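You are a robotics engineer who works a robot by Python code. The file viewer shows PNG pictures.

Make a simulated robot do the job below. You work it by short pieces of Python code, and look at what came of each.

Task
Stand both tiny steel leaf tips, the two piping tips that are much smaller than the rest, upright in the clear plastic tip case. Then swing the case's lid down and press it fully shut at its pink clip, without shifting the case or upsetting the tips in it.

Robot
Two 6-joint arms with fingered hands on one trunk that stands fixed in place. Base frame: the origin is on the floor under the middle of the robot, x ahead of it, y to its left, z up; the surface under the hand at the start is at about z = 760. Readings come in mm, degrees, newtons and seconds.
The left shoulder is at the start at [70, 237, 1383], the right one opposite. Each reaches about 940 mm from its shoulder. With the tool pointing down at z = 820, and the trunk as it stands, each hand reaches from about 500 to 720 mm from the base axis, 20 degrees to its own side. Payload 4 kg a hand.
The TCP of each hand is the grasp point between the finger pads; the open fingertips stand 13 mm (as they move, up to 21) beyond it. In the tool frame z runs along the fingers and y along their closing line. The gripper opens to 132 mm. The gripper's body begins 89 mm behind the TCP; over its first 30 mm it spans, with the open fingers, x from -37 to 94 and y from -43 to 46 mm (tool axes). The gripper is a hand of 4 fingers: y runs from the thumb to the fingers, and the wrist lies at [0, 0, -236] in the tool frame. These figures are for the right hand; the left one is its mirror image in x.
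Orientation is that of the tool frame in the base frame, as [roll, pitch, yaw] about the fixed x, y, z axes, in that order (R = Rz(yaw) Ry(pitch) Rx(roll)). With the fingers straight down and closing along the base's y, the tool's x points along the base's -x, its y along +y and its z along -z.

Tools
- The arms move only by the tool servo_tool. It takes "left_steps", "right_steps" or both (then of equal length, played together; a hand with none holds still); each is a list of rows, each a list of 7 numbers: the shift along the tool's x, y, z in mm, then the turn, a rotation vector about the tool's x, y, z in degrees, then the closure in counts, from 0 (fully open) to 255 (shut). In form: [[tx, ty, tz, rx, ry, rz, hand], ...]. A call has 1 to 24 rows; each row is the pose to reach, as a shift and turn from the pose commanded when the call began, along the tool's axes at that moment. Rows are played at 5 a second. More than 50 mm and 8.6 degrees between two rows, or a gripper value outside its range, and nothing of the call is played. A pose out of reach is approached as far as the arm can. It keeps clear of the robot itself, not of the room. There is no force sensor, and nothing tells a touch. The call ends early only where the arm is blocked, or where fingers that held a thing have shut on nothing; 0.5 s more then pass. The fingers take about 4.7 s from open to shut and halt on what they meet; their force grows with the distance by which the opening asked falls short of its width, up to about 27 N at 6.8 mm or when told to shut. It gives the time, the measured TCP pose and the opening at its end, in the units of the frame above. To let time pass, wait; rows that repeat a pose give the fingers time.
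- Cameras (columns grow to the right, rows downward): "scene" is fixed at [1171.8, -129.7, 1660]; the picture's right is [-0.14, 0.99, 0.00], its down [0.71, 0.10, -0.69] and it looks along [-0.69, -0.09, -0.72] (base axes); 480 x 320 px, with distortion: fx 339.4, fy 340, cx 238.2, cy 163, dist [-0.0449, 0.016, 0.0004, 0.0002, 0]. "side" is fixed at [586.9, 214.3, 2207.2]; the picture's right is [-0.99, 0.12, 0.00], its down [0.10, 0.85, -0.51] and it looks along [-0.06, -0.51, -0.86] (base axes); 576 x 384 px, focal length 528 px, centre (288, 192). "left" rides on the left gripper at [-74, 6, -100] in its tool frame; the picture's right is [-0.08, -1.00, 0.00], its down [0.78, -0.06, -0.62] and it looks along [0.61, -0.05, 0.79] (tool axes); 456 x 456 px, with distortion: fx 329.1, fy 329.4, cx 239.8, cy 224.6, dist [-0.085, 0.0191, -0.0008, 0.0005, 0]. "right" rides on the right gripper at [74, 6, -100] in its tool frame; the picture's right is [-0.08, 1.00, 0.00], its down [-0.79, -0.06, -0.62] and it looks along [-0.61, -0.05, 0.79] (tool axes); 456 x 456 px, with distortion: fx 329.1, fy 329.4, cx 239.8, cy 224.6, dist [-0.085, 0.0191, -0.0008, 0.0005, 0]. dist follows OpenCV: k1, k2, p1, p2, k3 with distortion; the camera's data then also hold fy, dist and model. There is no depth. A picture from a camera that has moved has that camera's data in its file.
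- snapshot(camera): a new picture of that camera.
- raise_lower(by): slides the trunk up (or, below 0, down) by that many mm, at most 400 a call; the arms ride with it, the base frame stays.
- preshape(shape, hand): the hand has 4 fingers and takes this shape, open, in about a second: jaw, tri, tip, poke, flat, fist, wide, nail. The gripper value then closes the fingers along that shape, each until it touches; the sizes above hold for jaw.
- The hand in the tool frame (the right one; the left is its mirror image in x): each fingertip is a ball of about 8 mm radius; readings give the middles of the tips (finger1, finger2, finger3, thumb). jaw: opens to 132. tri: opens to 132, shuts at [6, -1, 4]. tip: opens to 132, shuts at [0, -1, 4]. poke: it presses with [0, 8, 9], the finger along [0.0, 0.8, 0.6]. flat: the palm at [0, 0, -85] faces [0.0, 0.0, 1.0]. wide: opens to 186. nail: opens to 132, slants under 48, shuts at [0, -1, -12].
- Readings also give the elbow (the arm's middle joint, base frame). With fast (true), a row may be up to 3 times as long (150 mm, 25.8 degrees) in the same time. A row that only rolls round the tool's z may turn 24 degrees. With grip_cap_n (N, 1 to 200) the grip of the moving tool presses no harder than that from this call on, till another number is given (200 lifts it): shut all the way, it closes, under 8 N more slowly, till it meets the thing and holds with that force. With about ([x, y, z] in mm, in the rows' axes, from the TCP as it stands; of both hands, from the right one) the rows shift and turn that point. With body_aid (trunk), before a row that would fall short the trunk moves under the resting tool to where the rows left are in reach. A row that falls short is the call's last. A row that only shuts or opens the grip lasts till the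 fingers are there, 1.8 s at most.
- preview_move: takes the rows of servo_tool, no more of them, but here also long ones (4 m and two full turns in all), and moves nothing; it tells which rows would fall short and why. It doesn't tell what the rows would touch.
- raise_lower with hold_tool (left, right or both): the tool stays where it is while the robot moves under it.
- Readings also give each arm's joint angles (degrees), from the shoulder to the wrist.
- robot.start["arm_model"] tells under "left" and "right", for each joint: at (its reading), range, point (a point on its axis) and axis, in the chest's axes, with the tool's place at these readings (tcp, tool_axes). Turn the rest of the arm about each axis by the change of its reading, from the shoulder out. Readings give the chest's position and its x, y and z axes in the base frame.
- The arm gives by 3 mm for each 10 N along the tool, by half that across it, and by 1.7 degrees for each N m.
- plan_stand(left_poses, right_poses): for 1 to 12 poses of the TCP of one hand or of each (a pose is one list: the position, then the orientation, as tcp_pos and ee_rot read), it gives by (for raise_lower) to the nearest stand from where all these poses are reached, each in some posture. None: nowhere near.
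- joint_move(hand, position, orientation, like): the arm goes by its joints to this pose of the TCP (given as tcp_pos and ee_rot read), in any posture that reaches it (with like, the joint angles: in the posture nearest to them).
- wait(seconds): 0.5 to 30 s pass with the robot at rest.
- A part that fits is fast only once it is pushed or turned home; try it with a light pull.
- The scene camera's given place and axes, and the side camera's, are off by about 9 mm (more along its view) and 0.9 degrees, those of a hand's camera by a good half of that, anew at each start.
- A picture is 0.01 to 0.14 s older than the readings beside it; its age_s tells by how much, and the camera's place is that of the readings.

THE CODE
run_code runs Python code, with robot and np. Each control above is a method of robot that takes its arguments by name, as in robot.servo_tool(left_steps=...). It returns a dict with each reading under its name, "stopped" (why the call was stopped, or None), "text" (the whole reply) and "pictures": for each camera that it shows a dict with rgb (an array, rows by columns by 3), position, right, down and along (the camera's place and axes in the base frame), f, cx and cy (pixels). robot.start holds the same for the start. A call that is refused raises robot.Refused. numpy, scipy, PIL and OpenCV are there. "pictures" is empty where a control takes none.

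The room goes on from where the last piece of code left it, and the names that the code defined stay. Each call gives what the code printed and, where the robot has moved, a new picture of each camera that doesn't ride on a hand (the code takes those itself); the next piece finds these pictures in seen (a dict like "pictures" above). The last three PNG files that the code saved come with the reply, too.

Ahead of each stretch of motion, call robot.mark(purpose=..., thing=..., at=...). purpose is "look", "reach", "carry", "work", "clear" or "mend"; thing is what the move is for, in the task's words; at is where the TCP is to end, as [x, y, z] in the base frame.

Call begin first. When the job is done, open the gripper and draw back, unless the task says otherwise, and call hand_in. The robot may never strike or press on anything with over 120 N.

Request:
begin()

```text
The code runs in /workdir/runs/start0.
clock: 0.0
left_tcp_pos: [699.1, 236.9, 952.1]
left_ee_rot: [180.0, 0.0, -179.9]
left_grip_width: 131.8
left_shape: jaw
left_fingertips: [[-23.8, 74.4, 4.6], [0.1, 74.5, 5.6], [23.4, 73.7, 5.2], [0.1, -76.0, 4.1]]
left_joint angles: [47.8, -0.1, 0.0, 51.4, 0.0, -99.2, 90.0]
left_elbow: [357.9, 236.9, 1165.4]
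right_tcp_pos: [442.7, -497.4, 1103.9]
right_ee_rot: [179.9, 0.1, 180.0]
right_grip_width: 131.9
right_shape: jaw
right_fingertips: [[23.2, 74.0, 6.2], [-0.6, 73.4, 5.0], [-23.9, 74.3, 5.1], [0.2, -74.8, 4.3]]
right_joint angles: [-19.2, 107.5, 0.0, 109.3, -79.9, 66.0, 110.2]
right_elbow: [135.5, -577.4, 1475.3]
trunk travel left (down, up): [-865.0, 75.0]
chest position: [-0.9, -0.6, 1381.7]
chest axes: [[1.0, 0.0009, -0.0003], [-0.0009, 1.0, 0.0001], [0.0003, -0.0001, 1.0]]
at 0 s; pictures: scene, side
```

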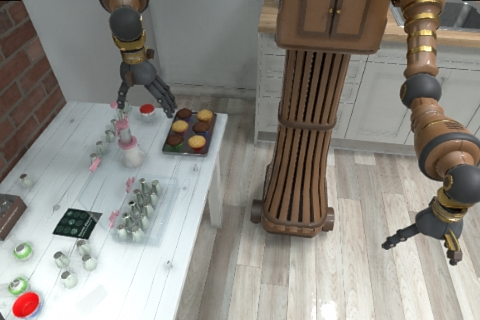

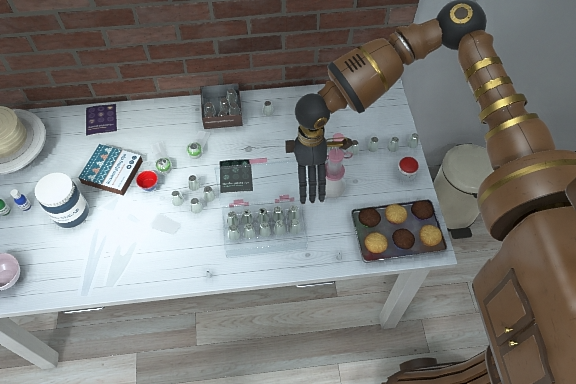

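```python
from PIL import Image
import cv2
print(robot.start.keys())
print(robot.start['arm_model'])
P=robot.start['pictures']
for k,v in P.items(): print(k,{a:b for a,b in v.items() if a!='rgb'})
def save(rgb,name,box=None,s=3):
    im=Image.fromarray(np.asarray(rgb).astype(np.uint8))
    if box: im=im.crop(box)
    im=im.resize((int(im.width*s),int(im.height*s)),Image.LANCZOS)
    im.save(name)
save(P['scene']['rgb'],'a.png',(0,80,240,320),4)
save(P['side']['rgb'],'b.png',(150,80,450,300),4)
r=robot.snapshot(camera='right')
print(r['text'])
R0=r['pictures']['right']
save(R0['rgb'],'c.png',None,2)
```

```text
dict_keys(['stopped', 'text', 'clock', 'left_tcp_pos', 'left_ee_rot', 'left_grip_width', 'left_shape', 'left_fingertips', 'left_joint angles', 'left_elbow', 'right_tcp_pos', 'right_ee_rot', 'right_grip_width', 'right_shape', 'right_fingertips', 'right_joint angles', 'right_elbow', 'trunk travel left (down, up)', 'chest position', 'chest axes', 'pictures', 'arm_model'])
{'left': {'at': [47.8, -0.07, 0.0, 51.41, -0.03, -99.2, 90.0], 'range': [[-66.0, 170.0], [-23.0, 147.0], [0.0, 0.0], [2.0, 144.0], [-164.0, 164.0], [-115.0, 115.0], [-172.0, 172.0]], 'point': [[69.6, 163.9, 0.3], [69.6, 236.9, 0.2], [149.3, 236.7, -72.0], [356.2, 236.4, -217.2], [469.1, 236.3, -230.6], [698.4, 236.1, -193.3], [698.4, 236.1, -248.3]], 'axis': [[0.0, -1.0, 0.0001], [0.6715, 0.0001, 0.741], [0.0, 0.0, 0.0], [-0.0009, -1.0, 0.0009], [-0.9871, 0.0008, -0.1604], [-0.0008, -1.0, 0.0003], [-0.0006, 0.0004, 1.0]], 'slides': [False, False, False, False, False, False, False], 'tcp': [698.5, 236.0, -429.7], 'tool_axes': [[-1.0, 0.0007, -0.0006], [0.0007, 1.0, -0.0003], [0.0006, -0.0004, -1.0]]}, 'right': {'at': [-19.24, 107.5, 0.0, 109.31, -79.89, 66.0, 110.19], 'range': [[-66.0, 170.0], [-23.0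, 147.0], [0.0, 0.0], [2.0, 144.0], [-164.0, 164.0], [-115.0, 115.0], [-172.0, 172.0]], 'point': [[69.6, -163.6, 0.3], [69.6, -236.6, 0.3], [80.2, -339.1, 30.8], [134.6, -578.4, 91.8], [241.1, -572.1, 52.6], [440.5, -498.8, -41.5], [440.6, -498.7, -96.5]], 'axis': [[0.0, -1.0, 0.0001], [-0.9442, 0.0, 0.3293], [0.0, 0.0, 0.0], [0.3141, 0.3008, 0.9005], [0.8584, 0.3153, -0.4047], [-0.3442, 0.9389, 0.0013], [0.0016, 0.002, -1.0]], 'slides': [False, False, False, False, False, False, False], 'tcp': [440.9, -498.4, -277.8], 'tool_axes': [[-1.0, 0.0009, -0.0016], [0.0009, 1.0, 0.002], [0.0016, 0.002, -1.0]]}}
scene {'position': array([1171.8, -129.7, 1660. ]), 'right': array([-0.1363,  0.9907,  0.    ]), 'down': array([ 0.7148,  0.0984, -0.6924]), 'along': array([-0.6859, -0.0944, -0.7216]), 'f': 339.4, 'cx': 238.2, 'cy': 163.0, 'fy': 340.0, 'dist': array([-0.0449,  0.016 ,  0.0004,  0.0002,  0.    ]), 'model': 'radial', 'age_s': 0.02}
right {'position': array([ 368.2, -493.1, 1202.5]), 'right': array([0.0753, 0.9972, 0.0036]), 'down': array([ 0.7836, -0.0614,  0.6182]), 'along': array([ 0.6167, -0.0438, -0.786 ]), 'f': 329.1, 'cx': 239.8, 'cy': 224.6, 'fy': 329.4, 'dist': array([-0.085 ,  0.0191, -0.0008,  0.0005,  0.    ]), 'model': 'radial', 'age_s': 0.021}
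left {'position': array([ 774.2,  241.3, 1051.5]), 'right': array([ 7.850e-02, -9.969e-01,  1.000e-04]), 'down': array([-0.7854, -0.0617,  0.6159]), 'along': array([-0.6141, -0.0484, -0.7877]), 'f': 329.1, 'cx': 239.8, 'cy': 224.6, 'fy': 329.4, 'dist': array([-0.085 ,  0.0191, -0.0008,  0.0005,  0.    ]), 'model': 'radial', 'age_s': 0.027}
side {'position': array([ 586.9,  214.3, 2207.2]), 'right': array([-0.9926,  0.1218,  0.    ]), 'down': array([ 0.1045,  0.8514, -0.514 ]), 'along': array([-0.0626, -0.5102, -0.8578]), 'f': 527.5, 'cx': 288.0, 'cy': 192.0, 'age_s': 0.044}
taken
at 0 s; pictures: a.png, b.png, c.png
```

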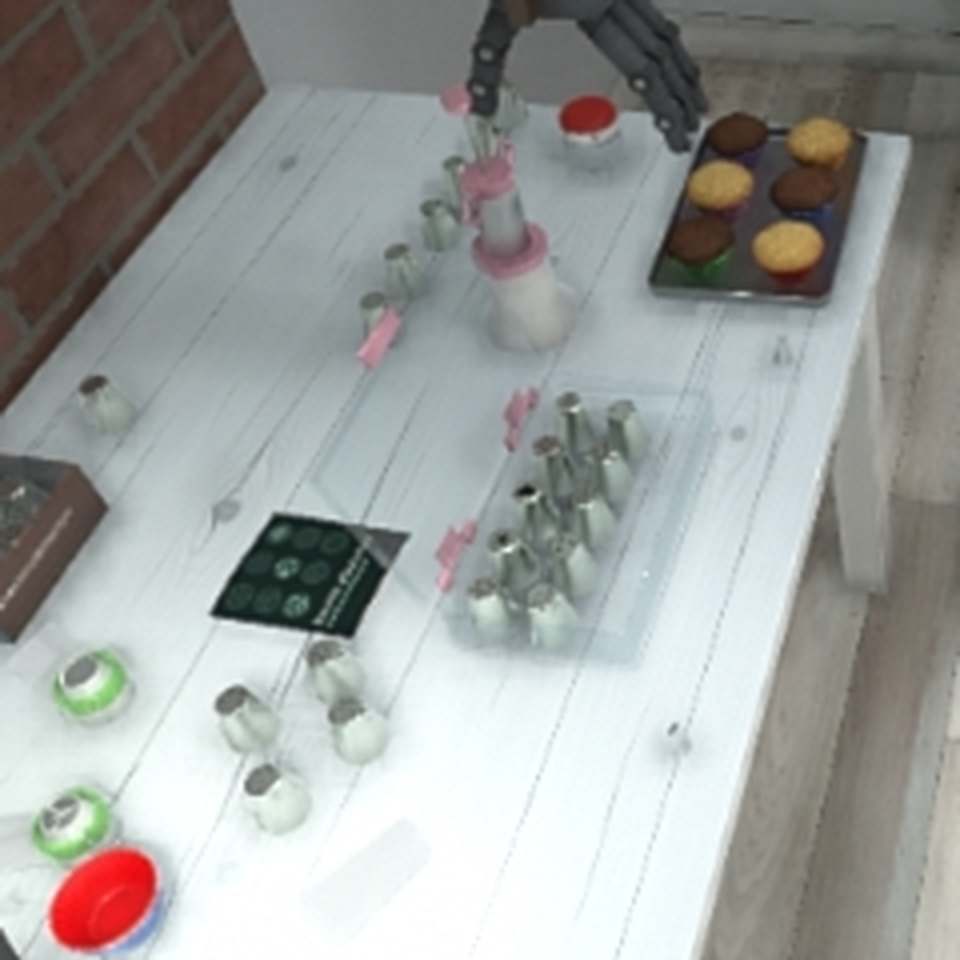

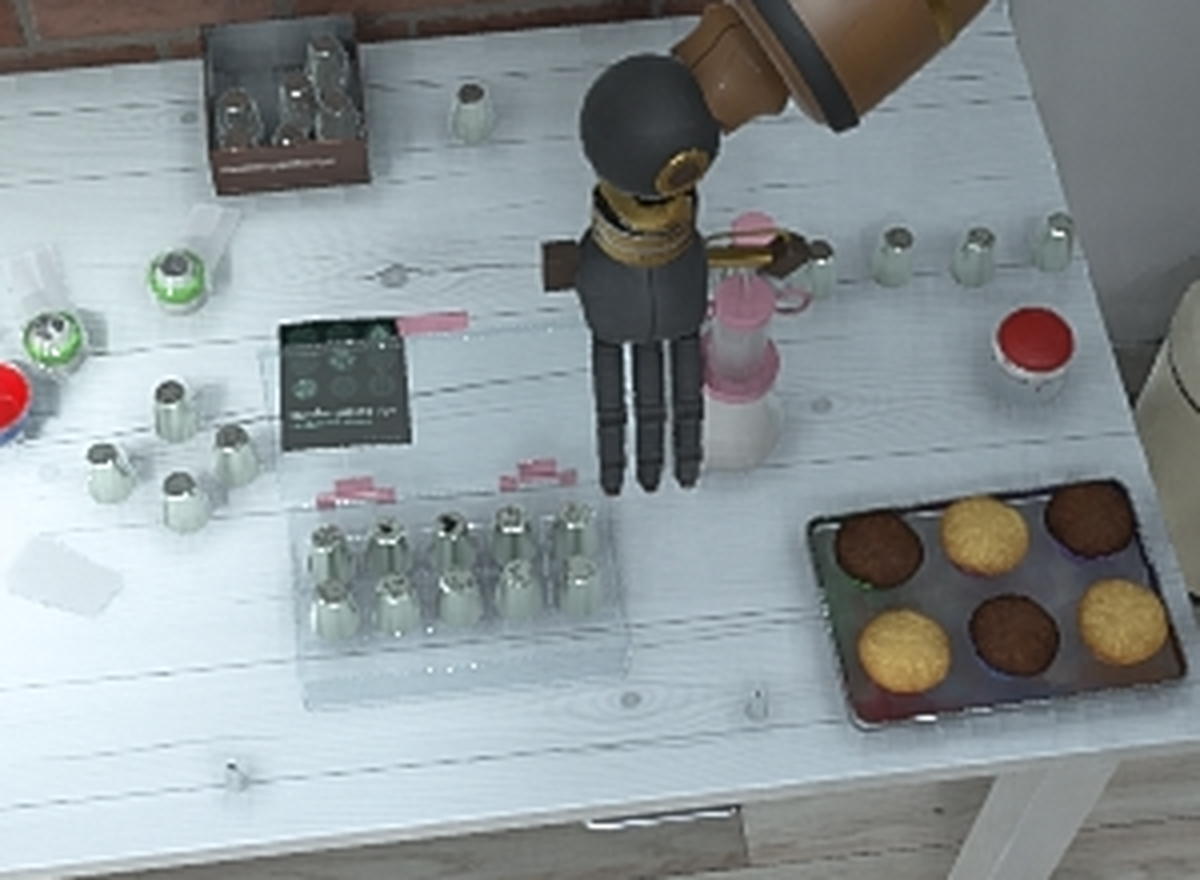

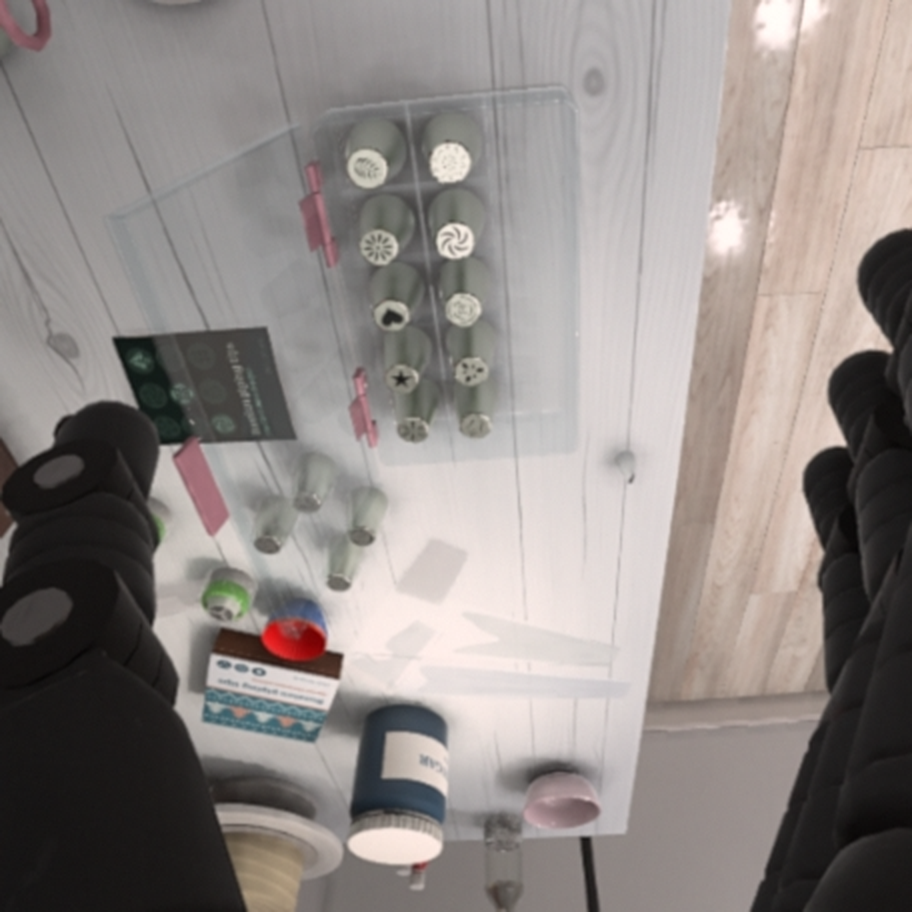

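```python
from scipy.spatial.transform import Rotation as Rot
def KD(c):
    K=np.array([[c['f'],0,c['cx']],[0,c.get('fy',c['f']),c['cy']],[0,0,1.]])
    return K,np.array(c.get('dist',np.zeros(5)),float)
def Rc(c): return np.array([c['right'],c['down'],c['along']],float)
def ray(c,uv):
    K,D=KD(c)
    p=cv2.undistortPoints(np.array([[uv]],float),K,D)[0,0]
    d=Rc(c).T@np.array([p[0],p[1],1]); return np.array(c['position'],float),d/np.linalg.norm(d)
def onz(c,uv,z):
    o,d=ray(c,uv); return o+d*(z-o[2])/d[2]
def proj(c,X):
    K,D=KD(c); X=np.atleast_2d(X).astype(float)
    Y=(X-c['position'])@Rc(c).T
    return cv2.projectPoints(Y,np.zeros(3),np.zeros(3),K,D)[0].reshape(-1,2)
def tri(*obs):
    A=np.zeros((3,3));b=np.zeros(3);rs=[]
    for c,uv in obs:
        o,d=ray(c,uv);M=np.eye(3)-np.outer(d,d);A+=M;b+=M@o;rs.append((o,M))
    X=np.linalg.solve(A,b)
    return X,[round(float(np.linalg.norm(M@(X-o))),1) for o,M in rs]
def avg(cam,n=8):
    ims=[]
    for i in range(n):
        c=robot.snapshot(camera=cam)['pictures'][cam]; ims.append(np.asarray(c['rgb']).astype(float))
    c=dict(c); c['rgb']=np.mean(ims,0); return c
from PIL import ImageDraw
def zoom(c,name,box,s=8,step=10,contrast=None,pts=None,lines=None):
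    a=np.asarray(c['rgb']).astype(np.float32)[box[1]:box[3],box[0]:box[2]]
    if contrast:
        lo,hi=np.percentile(a,contrast[0]),np.percentile(a,contrast[1]); a=(a-lo)/(hi-lo)*255
    a=cv2.resize(a,None,fx=s,fy=s,interpolation=cv2.INTER_CUBIC)
    im=Image.fromarray(np.clip(a,0,255).astype(np.uint8)); d=ImageDraw.Draw(im)
    f=lambda u,v:((u-box[0]+.5)*s,(v-box[1]+.5)*s)
    for u in range(-(-box[0]//step)*step,box[2],step):
        x=f(u,0)[0]; d.line([x,0,x,8],fill=(255,0,0)); d.text((x+2,8),str(u),fill=(255,0,0))
    for v in range(-(-box[1]//step)*step,box[3],step):
        y=f(0,v)[1]; d.line([0,y,8,y],fill=(255,0,0)); d.text((10,y-4),str(v),fill=(255,0,0))
    if pts is not None:
        for u,v in pts:
            x,y=f(u,v); d.ellipse([x-2,y-2,x+2,y+2],fill=(255,0,0))
    if lines is not None:
        for L in lines:
            d.line([f(u,v) for u,v in L],fill=(0,90,255))
    im.save(name)
np.set_printoptions(precision=1,suppress=True)
S0=avg('scene');D0=avg('side');R0=avg('right')
zoom(S0,'a.png',(70,145,210,280),7,contrast=(1,99.9))
zoom(D0,'b.png',(195,145,350,285),7,contrast=(1,99.9))
zoom(R0,'c.png',(40,20,340,290),4,20,contrast=(1,99.9))
print(robot.snapshot(camera='side')['text'])
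```

```text
taken
at 0 s; pictures: a.png, b.png, c.png
```

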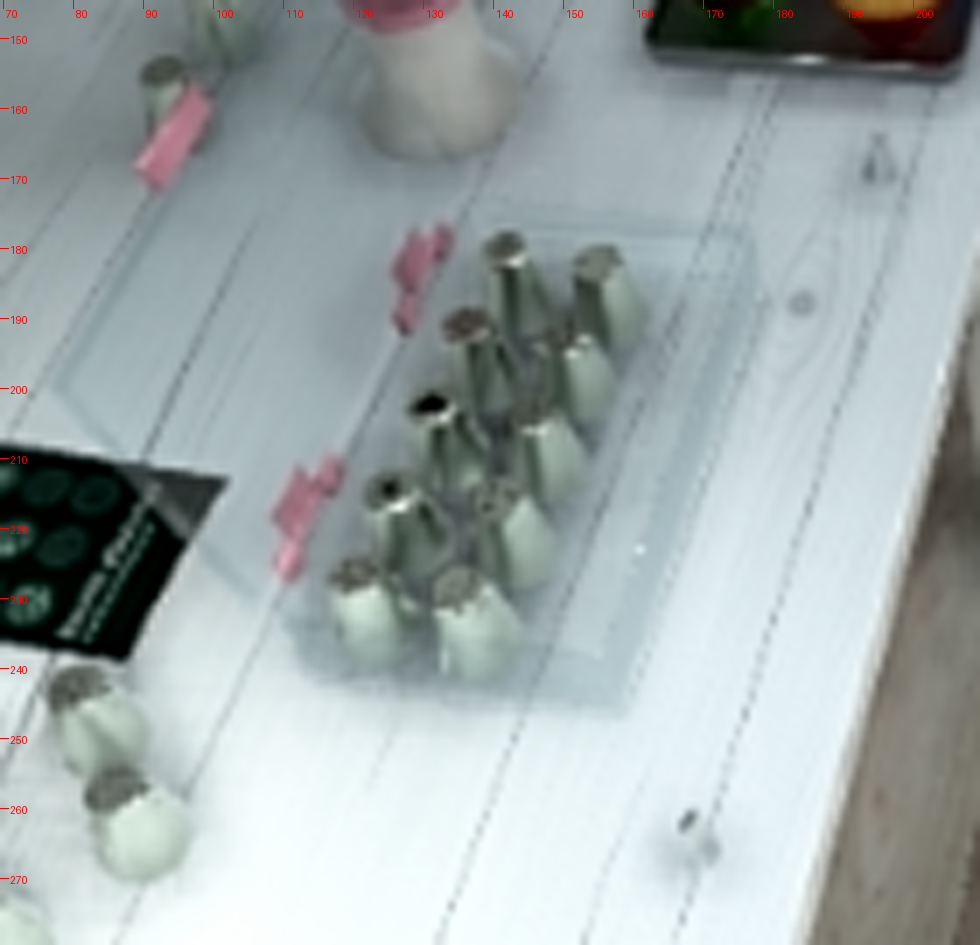

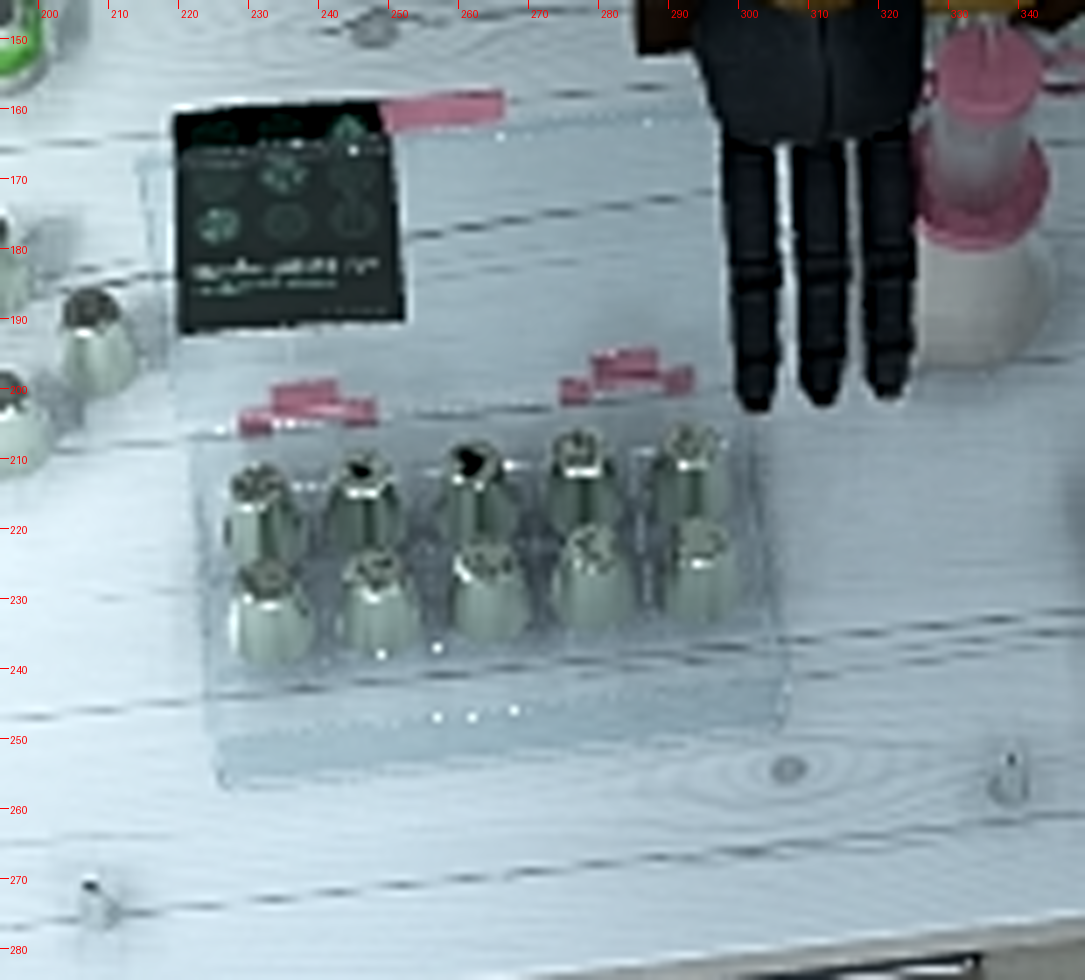

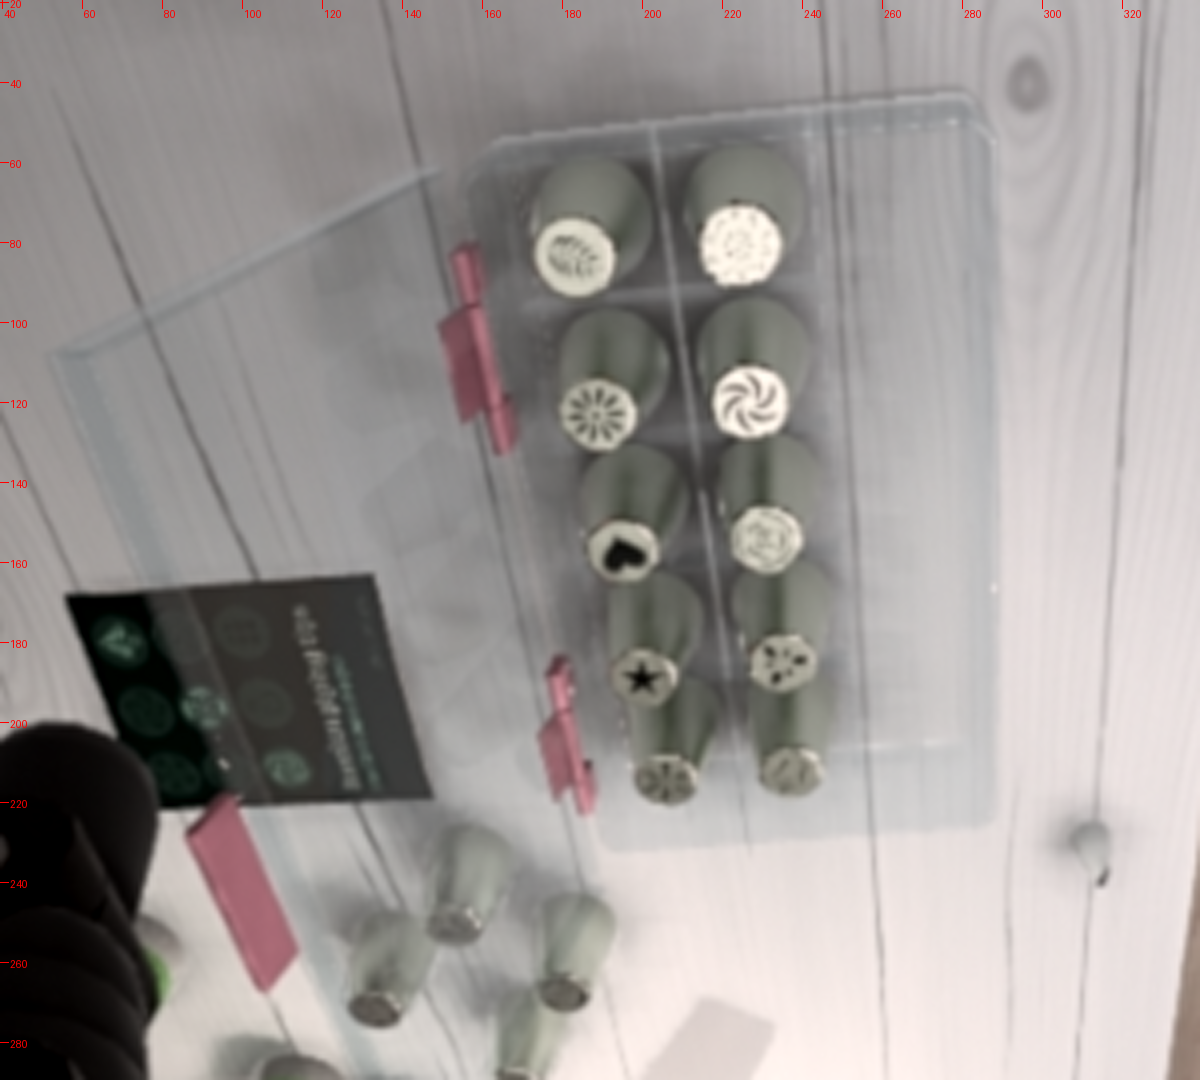

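```python
F={'knotA':[(184,187.7),(307,254.4),(296.2,40.3)],
'heart':[(131,202.3),(261.9,210.3),(195.2,157)],
'star':[(125.2,214.5),(246,211.5),(200.3,188.7)],
'card1':[(102.3,213),(252.5,190.3),(132.8,162.8)],
'card2':[(87.7,239),(220,192.3),(147.8,219)],
'tip1':[(167.7,261.7),(207.5,271),(315.2,239)],
'clip':[(94.3,164.3),(257.5,160),(100.3,242.5)],
'knotB':[(56.0,207.5),(248,148.4),(31,172.5)],
'tip2':[(194.8,164.3),(339,253),None],
'b00':[(141.8,179.8),(292.7,207.5),(183,83.5)],
'b10':[(155,182),(294.8,221.7),(224.5,80.3)],
'b04':[(120,226.5),(231.3,213.5),(205.8,214.3)],
'b14':[(134.5,228.5),(232.5,227),(237,212.3)],
'h1':[(130,184.5),(284,199.3),(160.3,106.5)],
'h2':[(113.8,218.5),(238.3,204),(182.3,203.3)],
}
for k,v in F.items():
    print(k,*tri(*[(c,u) for c,u in zip((S0,D0,R0),v) if u]))
from scipy.optimize import least_squares
def adj(c,p):
    c=dict(c);R=Rot.from_rotvec(np.radians(p[3:6])).as_matrix()
    for k in('right','down','along'): c[k]=R@np.array(c[k])
    c['position']=np.array(c['position'])+p[:3]; return c
keys=list(F)
X0=np.array([tri(*[(c,u) for c,u in zip((S0,D0,R0),F[k]) if u])[0] for k in keys])
def res(p):
    cs=[adj(c,p[6*i:6*i+6]) for i,c in enumerate((S0,D0,R0))]
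    X=p[19:].reshape(-1,3);r=[]
    for j,k in enumerate(keys):
        for c,u in zip(cs,F[k]):
            if u: r+=list((proj(c,X[j])[0]-u)/0.5)
        if k[:4] in('knot','card'): r.append((X[j,2]-p[18])/0.5)
    r+=list(p[0:3]/6)+list(p[3:6]/.55)+list(p[6:9]/6)+list(p[9:12]/.55)+list(p[12:15]/3)+list(p[15:18]/.35)+[(p[18]-760)/5]
    return np.array(r)
s=least_squares(res,np.r_[np.zeros(18),760,X0.ravel()])
print(s.cost,s.x[:18].reshape(3,6),s.x[18])
for k,x in zip(keys,s.x[19:].reshape(-1,3)): print(k,x)
S1,D1,R1=[adj(c,s.x[6*i:6*i+6]) for i,c in enumerate((S0,D0,R0))]
zoom(R0,'a.png',(295,215,335,255),20,5,contrast=(0,100))
zoom(R0,'b.png',(220,30,310,130),10,10,contrast=(15,93))
zoom(R0,'c.png',(180,140,310,240),9,10,contrast=(20,99))
```

```text
knotA [ 445.  -426.   743.4] [4.5, 7.0, 4.5]
heart [ 568.2 -565.6  794.7] [6.6, 5.4, 2.5]
star [ 617.2 -565.9  796.9] [6.5, 5.3, 2.1]
card1 [ 590.9 -669.3  748.5] [8.1, 4.5, 4.4]
card2 [ 694.6 -670.2  755.5] [7.8, 4.7, 4.0]
tip1 [ 744.  -392.6  780.2] [3.1, 5.7, 3.1]
clip [ 567.3 -638.8  962.1] [8.7, 3.8, 5.5]
knotB [ 591.2 -835.6  750.3] [9.9, 4.4, 6.7]
tip2 [ 360.  -403.   779.6] [4.8, 4.8]
b00 [ 471.9 -564.1  794.3] [8.0, 6.4, 4.1]
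b10 [ 472.7 -516.   791.7] [6.3, 5.7, 2.7]
b04 [ 662.3 -564.2  798.3] [5.8, 4.7, 1.9]
b14 [ 662.4 -517.5  798.4] [5.0, 4.8, 1.1]
h1 [ 496.1 -597.1  793.4] [7.8, 5.3, 3.8]
h2 [ 638.3 -594.6  799.3] [7.0, 4.6, 3.2]
8.67561588617759 [[-0.7  1.5  4.6 -0.3  0.7  0.4]
 [-2.  -0.9 -0.2 -0.1  0.6  0.3]
 [ 0.7 -0.2 -1.6  0.   0.2 -0.4]] 761.3742299917631
knotA [ 437.  -428.9  761.3]
heart [ 558.1 -566.3  807.4]
star [ 606.6 -567.   808. ]
card1 [ 580.9 -669.1  761.3]
card2 [ 684.5 -672.5  761.7]
tip1 [ 731.9 -396.3  787.3]
clip [ 558.3 -639.8  970.5]
knotB [ 581.6 -834.9  761.2]
tip2 [ 346.3 -409.   789. ]
b00 [ 463.7 -564.5  810.3]
b10 [ 464.9 -517.   808.5]
b04 [ 651.3 -565.8  807.8]
b14 [ 651.3 -519.5  808.2]
h1 [ 487.7 -596.8  809. ]
h2 [ 627.6 -596.1  809.5]
at 0 s; pictures: a.png, b.png, c.png
```

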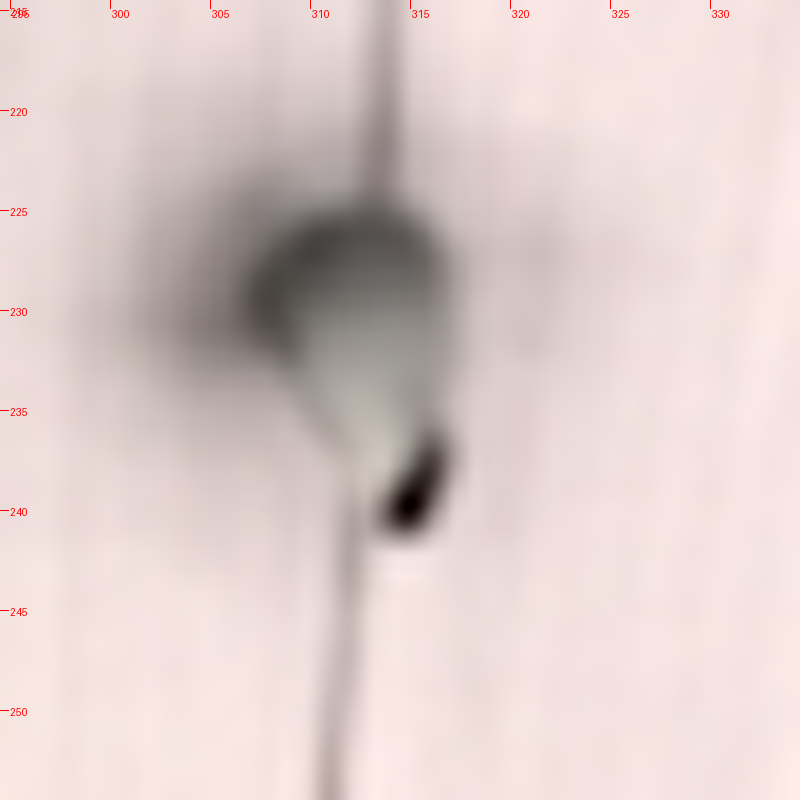

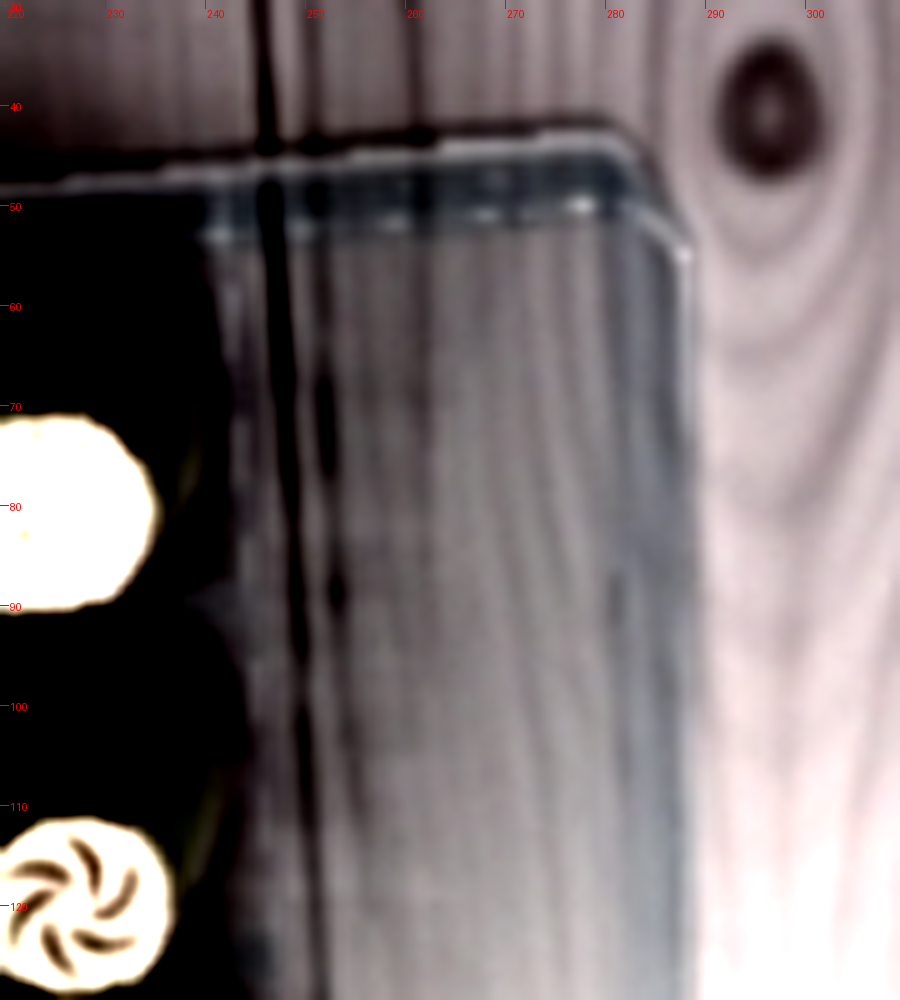

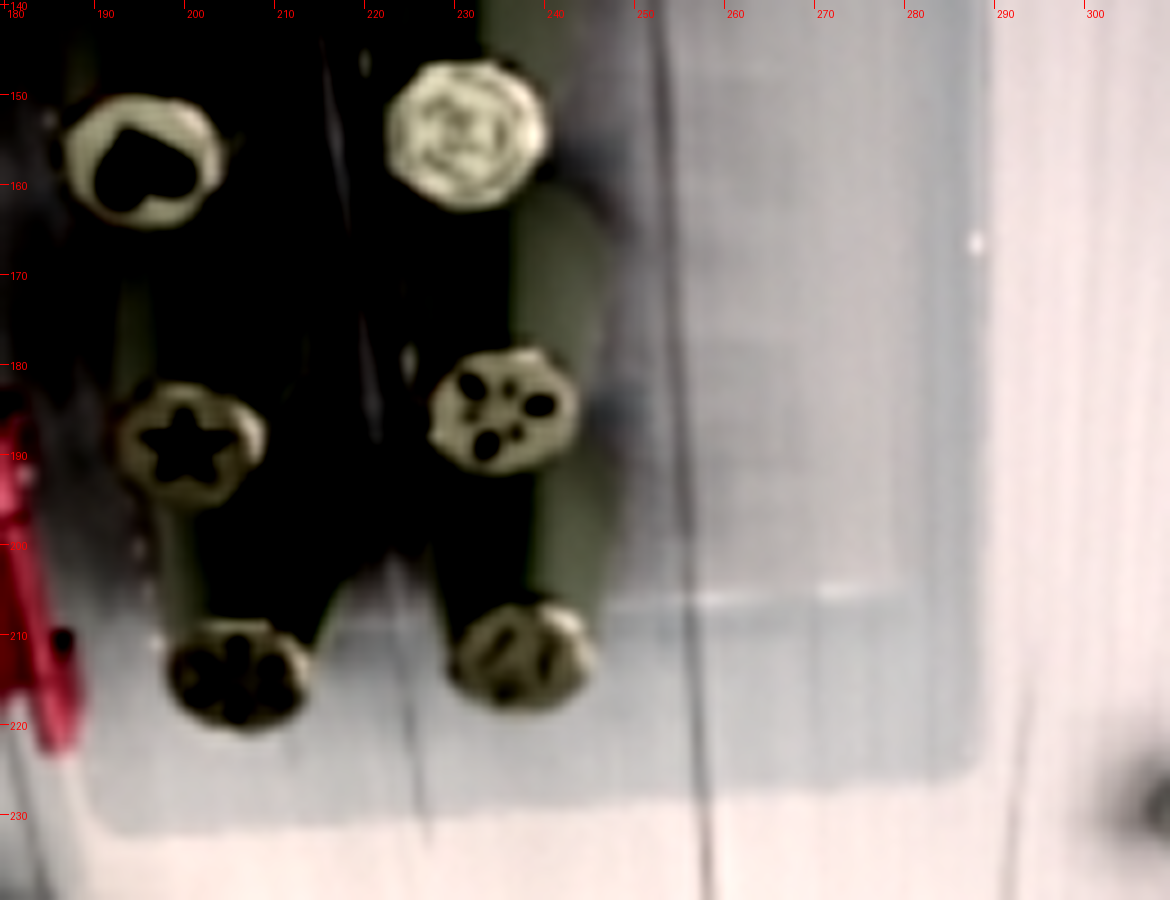

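```python
for n,uv,z in [('near front bot',(282,42.3),761),('near back bot',(163,54),761),('far bot',(280,205.5),763),('near top',(278,50),806),('front top',(288,55),806),('front top',(288,166.5),806),('far top',(284,226),806),('far top',(195,232.5),806),('front bot',(280.5,120),763),('div',(242,58),790),('div',(244,110),790),('div',(203,55),790),('div',(221,188),790),('tip1 base',(312,229.7),761.5)]:
    print(n,onz(R1,uv,z))
for n,uv,z in [('front bot',(226,257),761),('front bot',(306,249),761),('front top',(225,250),806),('front top',(307,241),806),('tip1',(208.5,274.5),761),('tip2',(338.7,257),761)]:
    print(n,onz(D1,uv,z))
print('lid corner',tri((S1,(77,199.5)),(D1,(214.5,167.5))))
print(onz(R1,(52,107.5),960), onz(R1,(148,62.5),812))
print('clip',tri((S1,(98,156.5)),(D1,(266.3,157.3)),(R1,(86,227.5))))
print('clip',tri((S1,(100,160.5)),(D1,(266.3,161.7)),(R1,(96.5,217.5))))
print('clip',tri((S1,(89,168.5)),(D1,(248.5,159)),(R1,(105,267.5))))
print('clip',tri((S1,(92,172)),(D1,(249,163.5)),(R1,(114,257))))
print('syringe', tri((S1,(114,25+80)),(D1,(338,137))), onz(D1,(334,188),761), onz(S1,(132,160),761))
zoom(D0,'a.png',(195,190,350,285),7,contrast=(12,99))
zoom(S0,'b.png',(90,160,210,280),8,contrast=(12,99))
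zoom(R0,'c.png',(40,180,170,320),8,10,contrast=(10,99))
```

```text
near front bot [ 437.9 -446.2  761. ]
near back bot [ 438.3 -592.1  761. ]
far bot [ 676.2 -451.8  763. ]
near top [ 438.3 -455.5  806. ]
front top [ 444.3 -444.5  806. ]
front top [ 583.2 -444.5  806. ]
far top [ 684.7 -450.   806. ]
far top [ 685.7 -587.8  806. ]
front bot [ 534.4 -449.6  763. ]
div [ 446.4 -495.5  790. ]
div [ 507.5 -497.8  790. ]
div [ 439.3 -539.9  790. ]
div [ 618.9 -539.9  790. ]
tip1 base [ 732.7 -396.9  761.5]
front bot [ 678.2 -446.5  761. ]
front bot [ 438.  -445.5  761. ]
front top [ 676.9 -448.4  806. ]
front top [ 436.2 -450.2  806. ]
tip1 [ 732.1 -396.7  761. ]
tip2 [ 344.6 -408.5  761. ]
lid corner (array([ 681.7, -633.4,  963.1]), [0.3, 0.3])
[ 433.9 -638.5  960. ] [ 437.2 -599.   812. ]
clip (array([ 533. , -639.5,  978.9]), [2.5, 1.1, 1.5])
clip (array([ 534.1, -636.2,  963.3]), [1.2, 0.2, 1.1])
clip (array([ 583.5, -641.1,  978.6]), [0.3, 0.6, 0.3])
clip (array([ 583.3, -636.1,  964.4]), [0.8, 1.1, 0.4])
syringe (array([ 326.6, -665.5, 1010.7]), [0.1, 0.1]) [ 319.4 -648.6  761. ] [ 331.1 -660.1  761. ]
at 0 s; pictures: a.png, b.png, c.png
```

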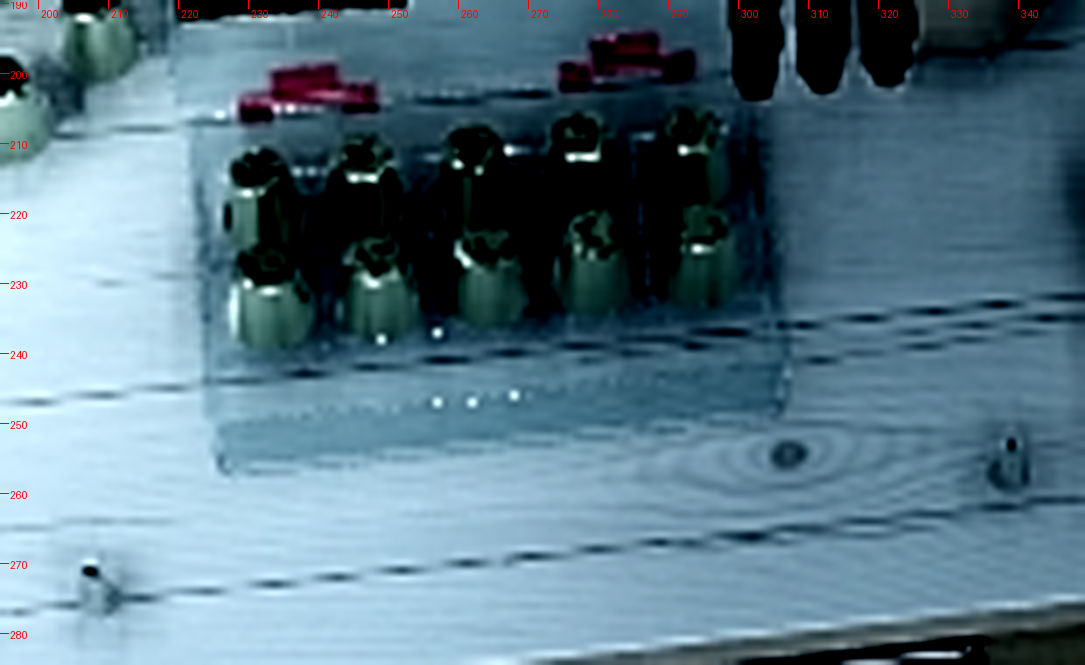

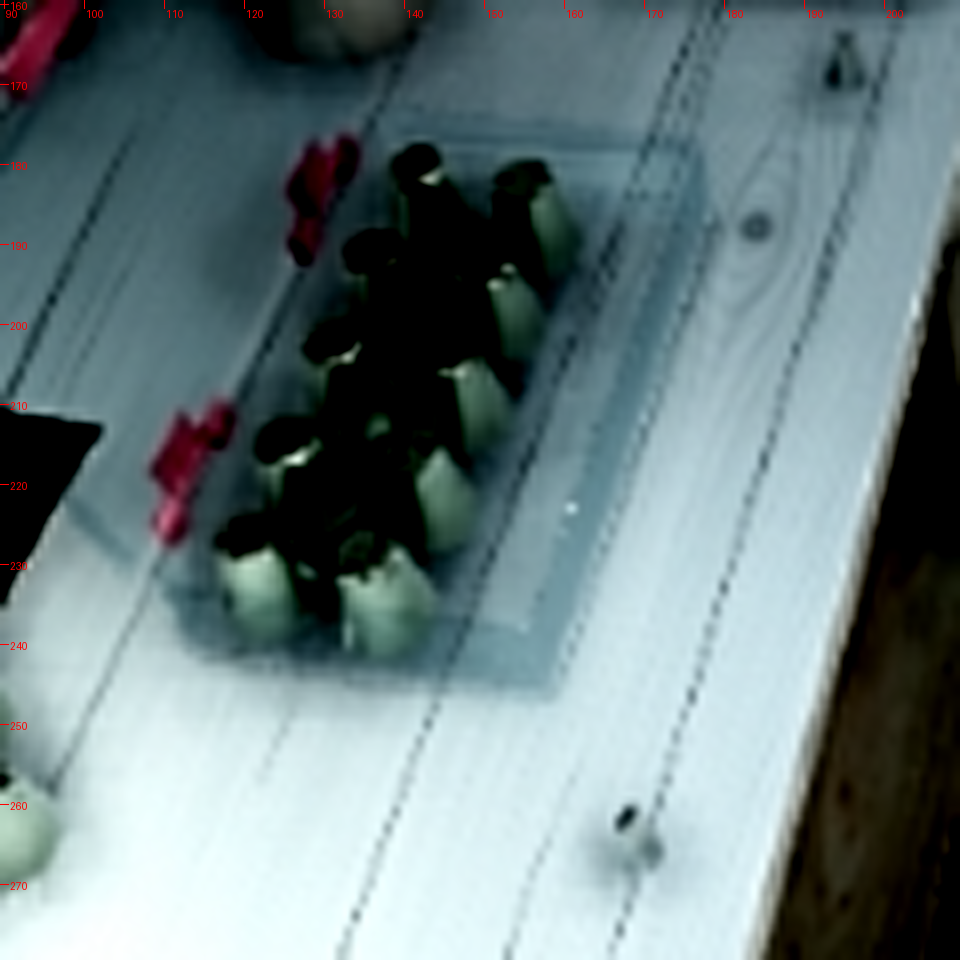

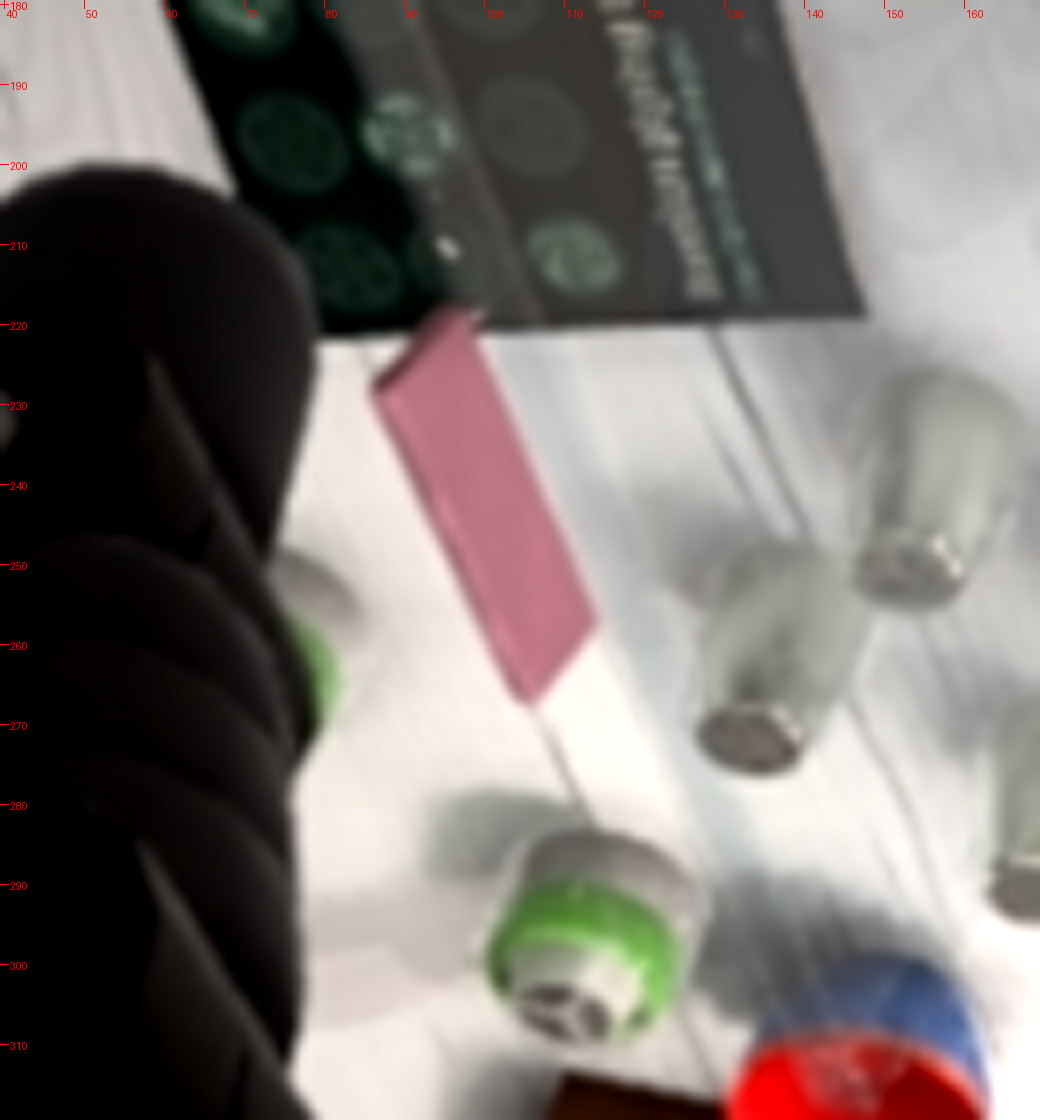

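```python
robot.mark(purpose='reach',thing='tiny steel leaf tip',at=[345,-409,780])
r=robot.preshape(shape='tip',hand='right')
print(r['text'])
def eul(R): return list(Rot.from_matrix(R).as_euler('xyz',degrees=True))
def Rdown(yaw): return Rot.from_euler('xyz',[180,0,180+yaw],degrees=True).as_matrix()
for yaw in (-90,-70,90):
    try:
        q=robot.plan_stand(right_poses=[list(map(float,list(p)+eul(Rdown(yaw)))) for p in [(345,-409,778),(732,-397,778),(560,-471,780),(345,-409,880),(732,-397,880)]])
        print(yaw,q['text'])
    except Exception as e: print(e)
S=avg('scene',4);D=avg('side',4);R=avg('right',2)
zoom(S,'a.png',(90,20,210,140),7)
zoom(D,'b.png',(260,100,380,230),7)
save(R['rgb'],'c.png',None,2)
```

```text
clock: 0.9
left_tcp_pos: [699.1, 237.0, 952.3]
left_ee_rot: [180.0, 0.0, -179.9]
left_grip_width: 131.8
left_shape: jaw
left_fingertips: [[-23.8, 74.4, 4.6], [0.1, 74.5, 5.6], [23.4, 73.7, 5.2], [0.1, -76.0, 4.1]]
left_joint angles: [47.8, -0.1, 0.0, 51.4, 0.0, -99.3, 90.0]
left_elbow: [357.9, 236.9, 1165.4]
right_tcp_pos: [442.9, -497.4, 1103.8]
right_ee_rot: [179.9, 0.1, 180.0]
right_grip_width: 132.0
right_shape: tip
right_fingertips: [[23.8, 100.5, -9.8], [-0.6, 73.4, 5.0], [-23.3, 99.7, -9.4], [-0.7, -75.8, 3.7]]
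right_joint angles: [-19.3, 107.6, 0.0, 109.3, -79.8, 65.9, 110.1]
right_elbow: [135.5, -577.4, 1475.3]
trunk travel left (down, up): [-865.0, 75.0]
chest position: [-0.9, -0.6, 1381.7]
chest axes: [[1.0, 0.0011, -0.0004], [-0.0011, 1.0, 0.0001], [0.0004, -0.0001, 1.0]]
-90 by: None
-70 by: None
90 by: None
at 1 s; pictures: scene, side, a.png, b.png, c.png
```

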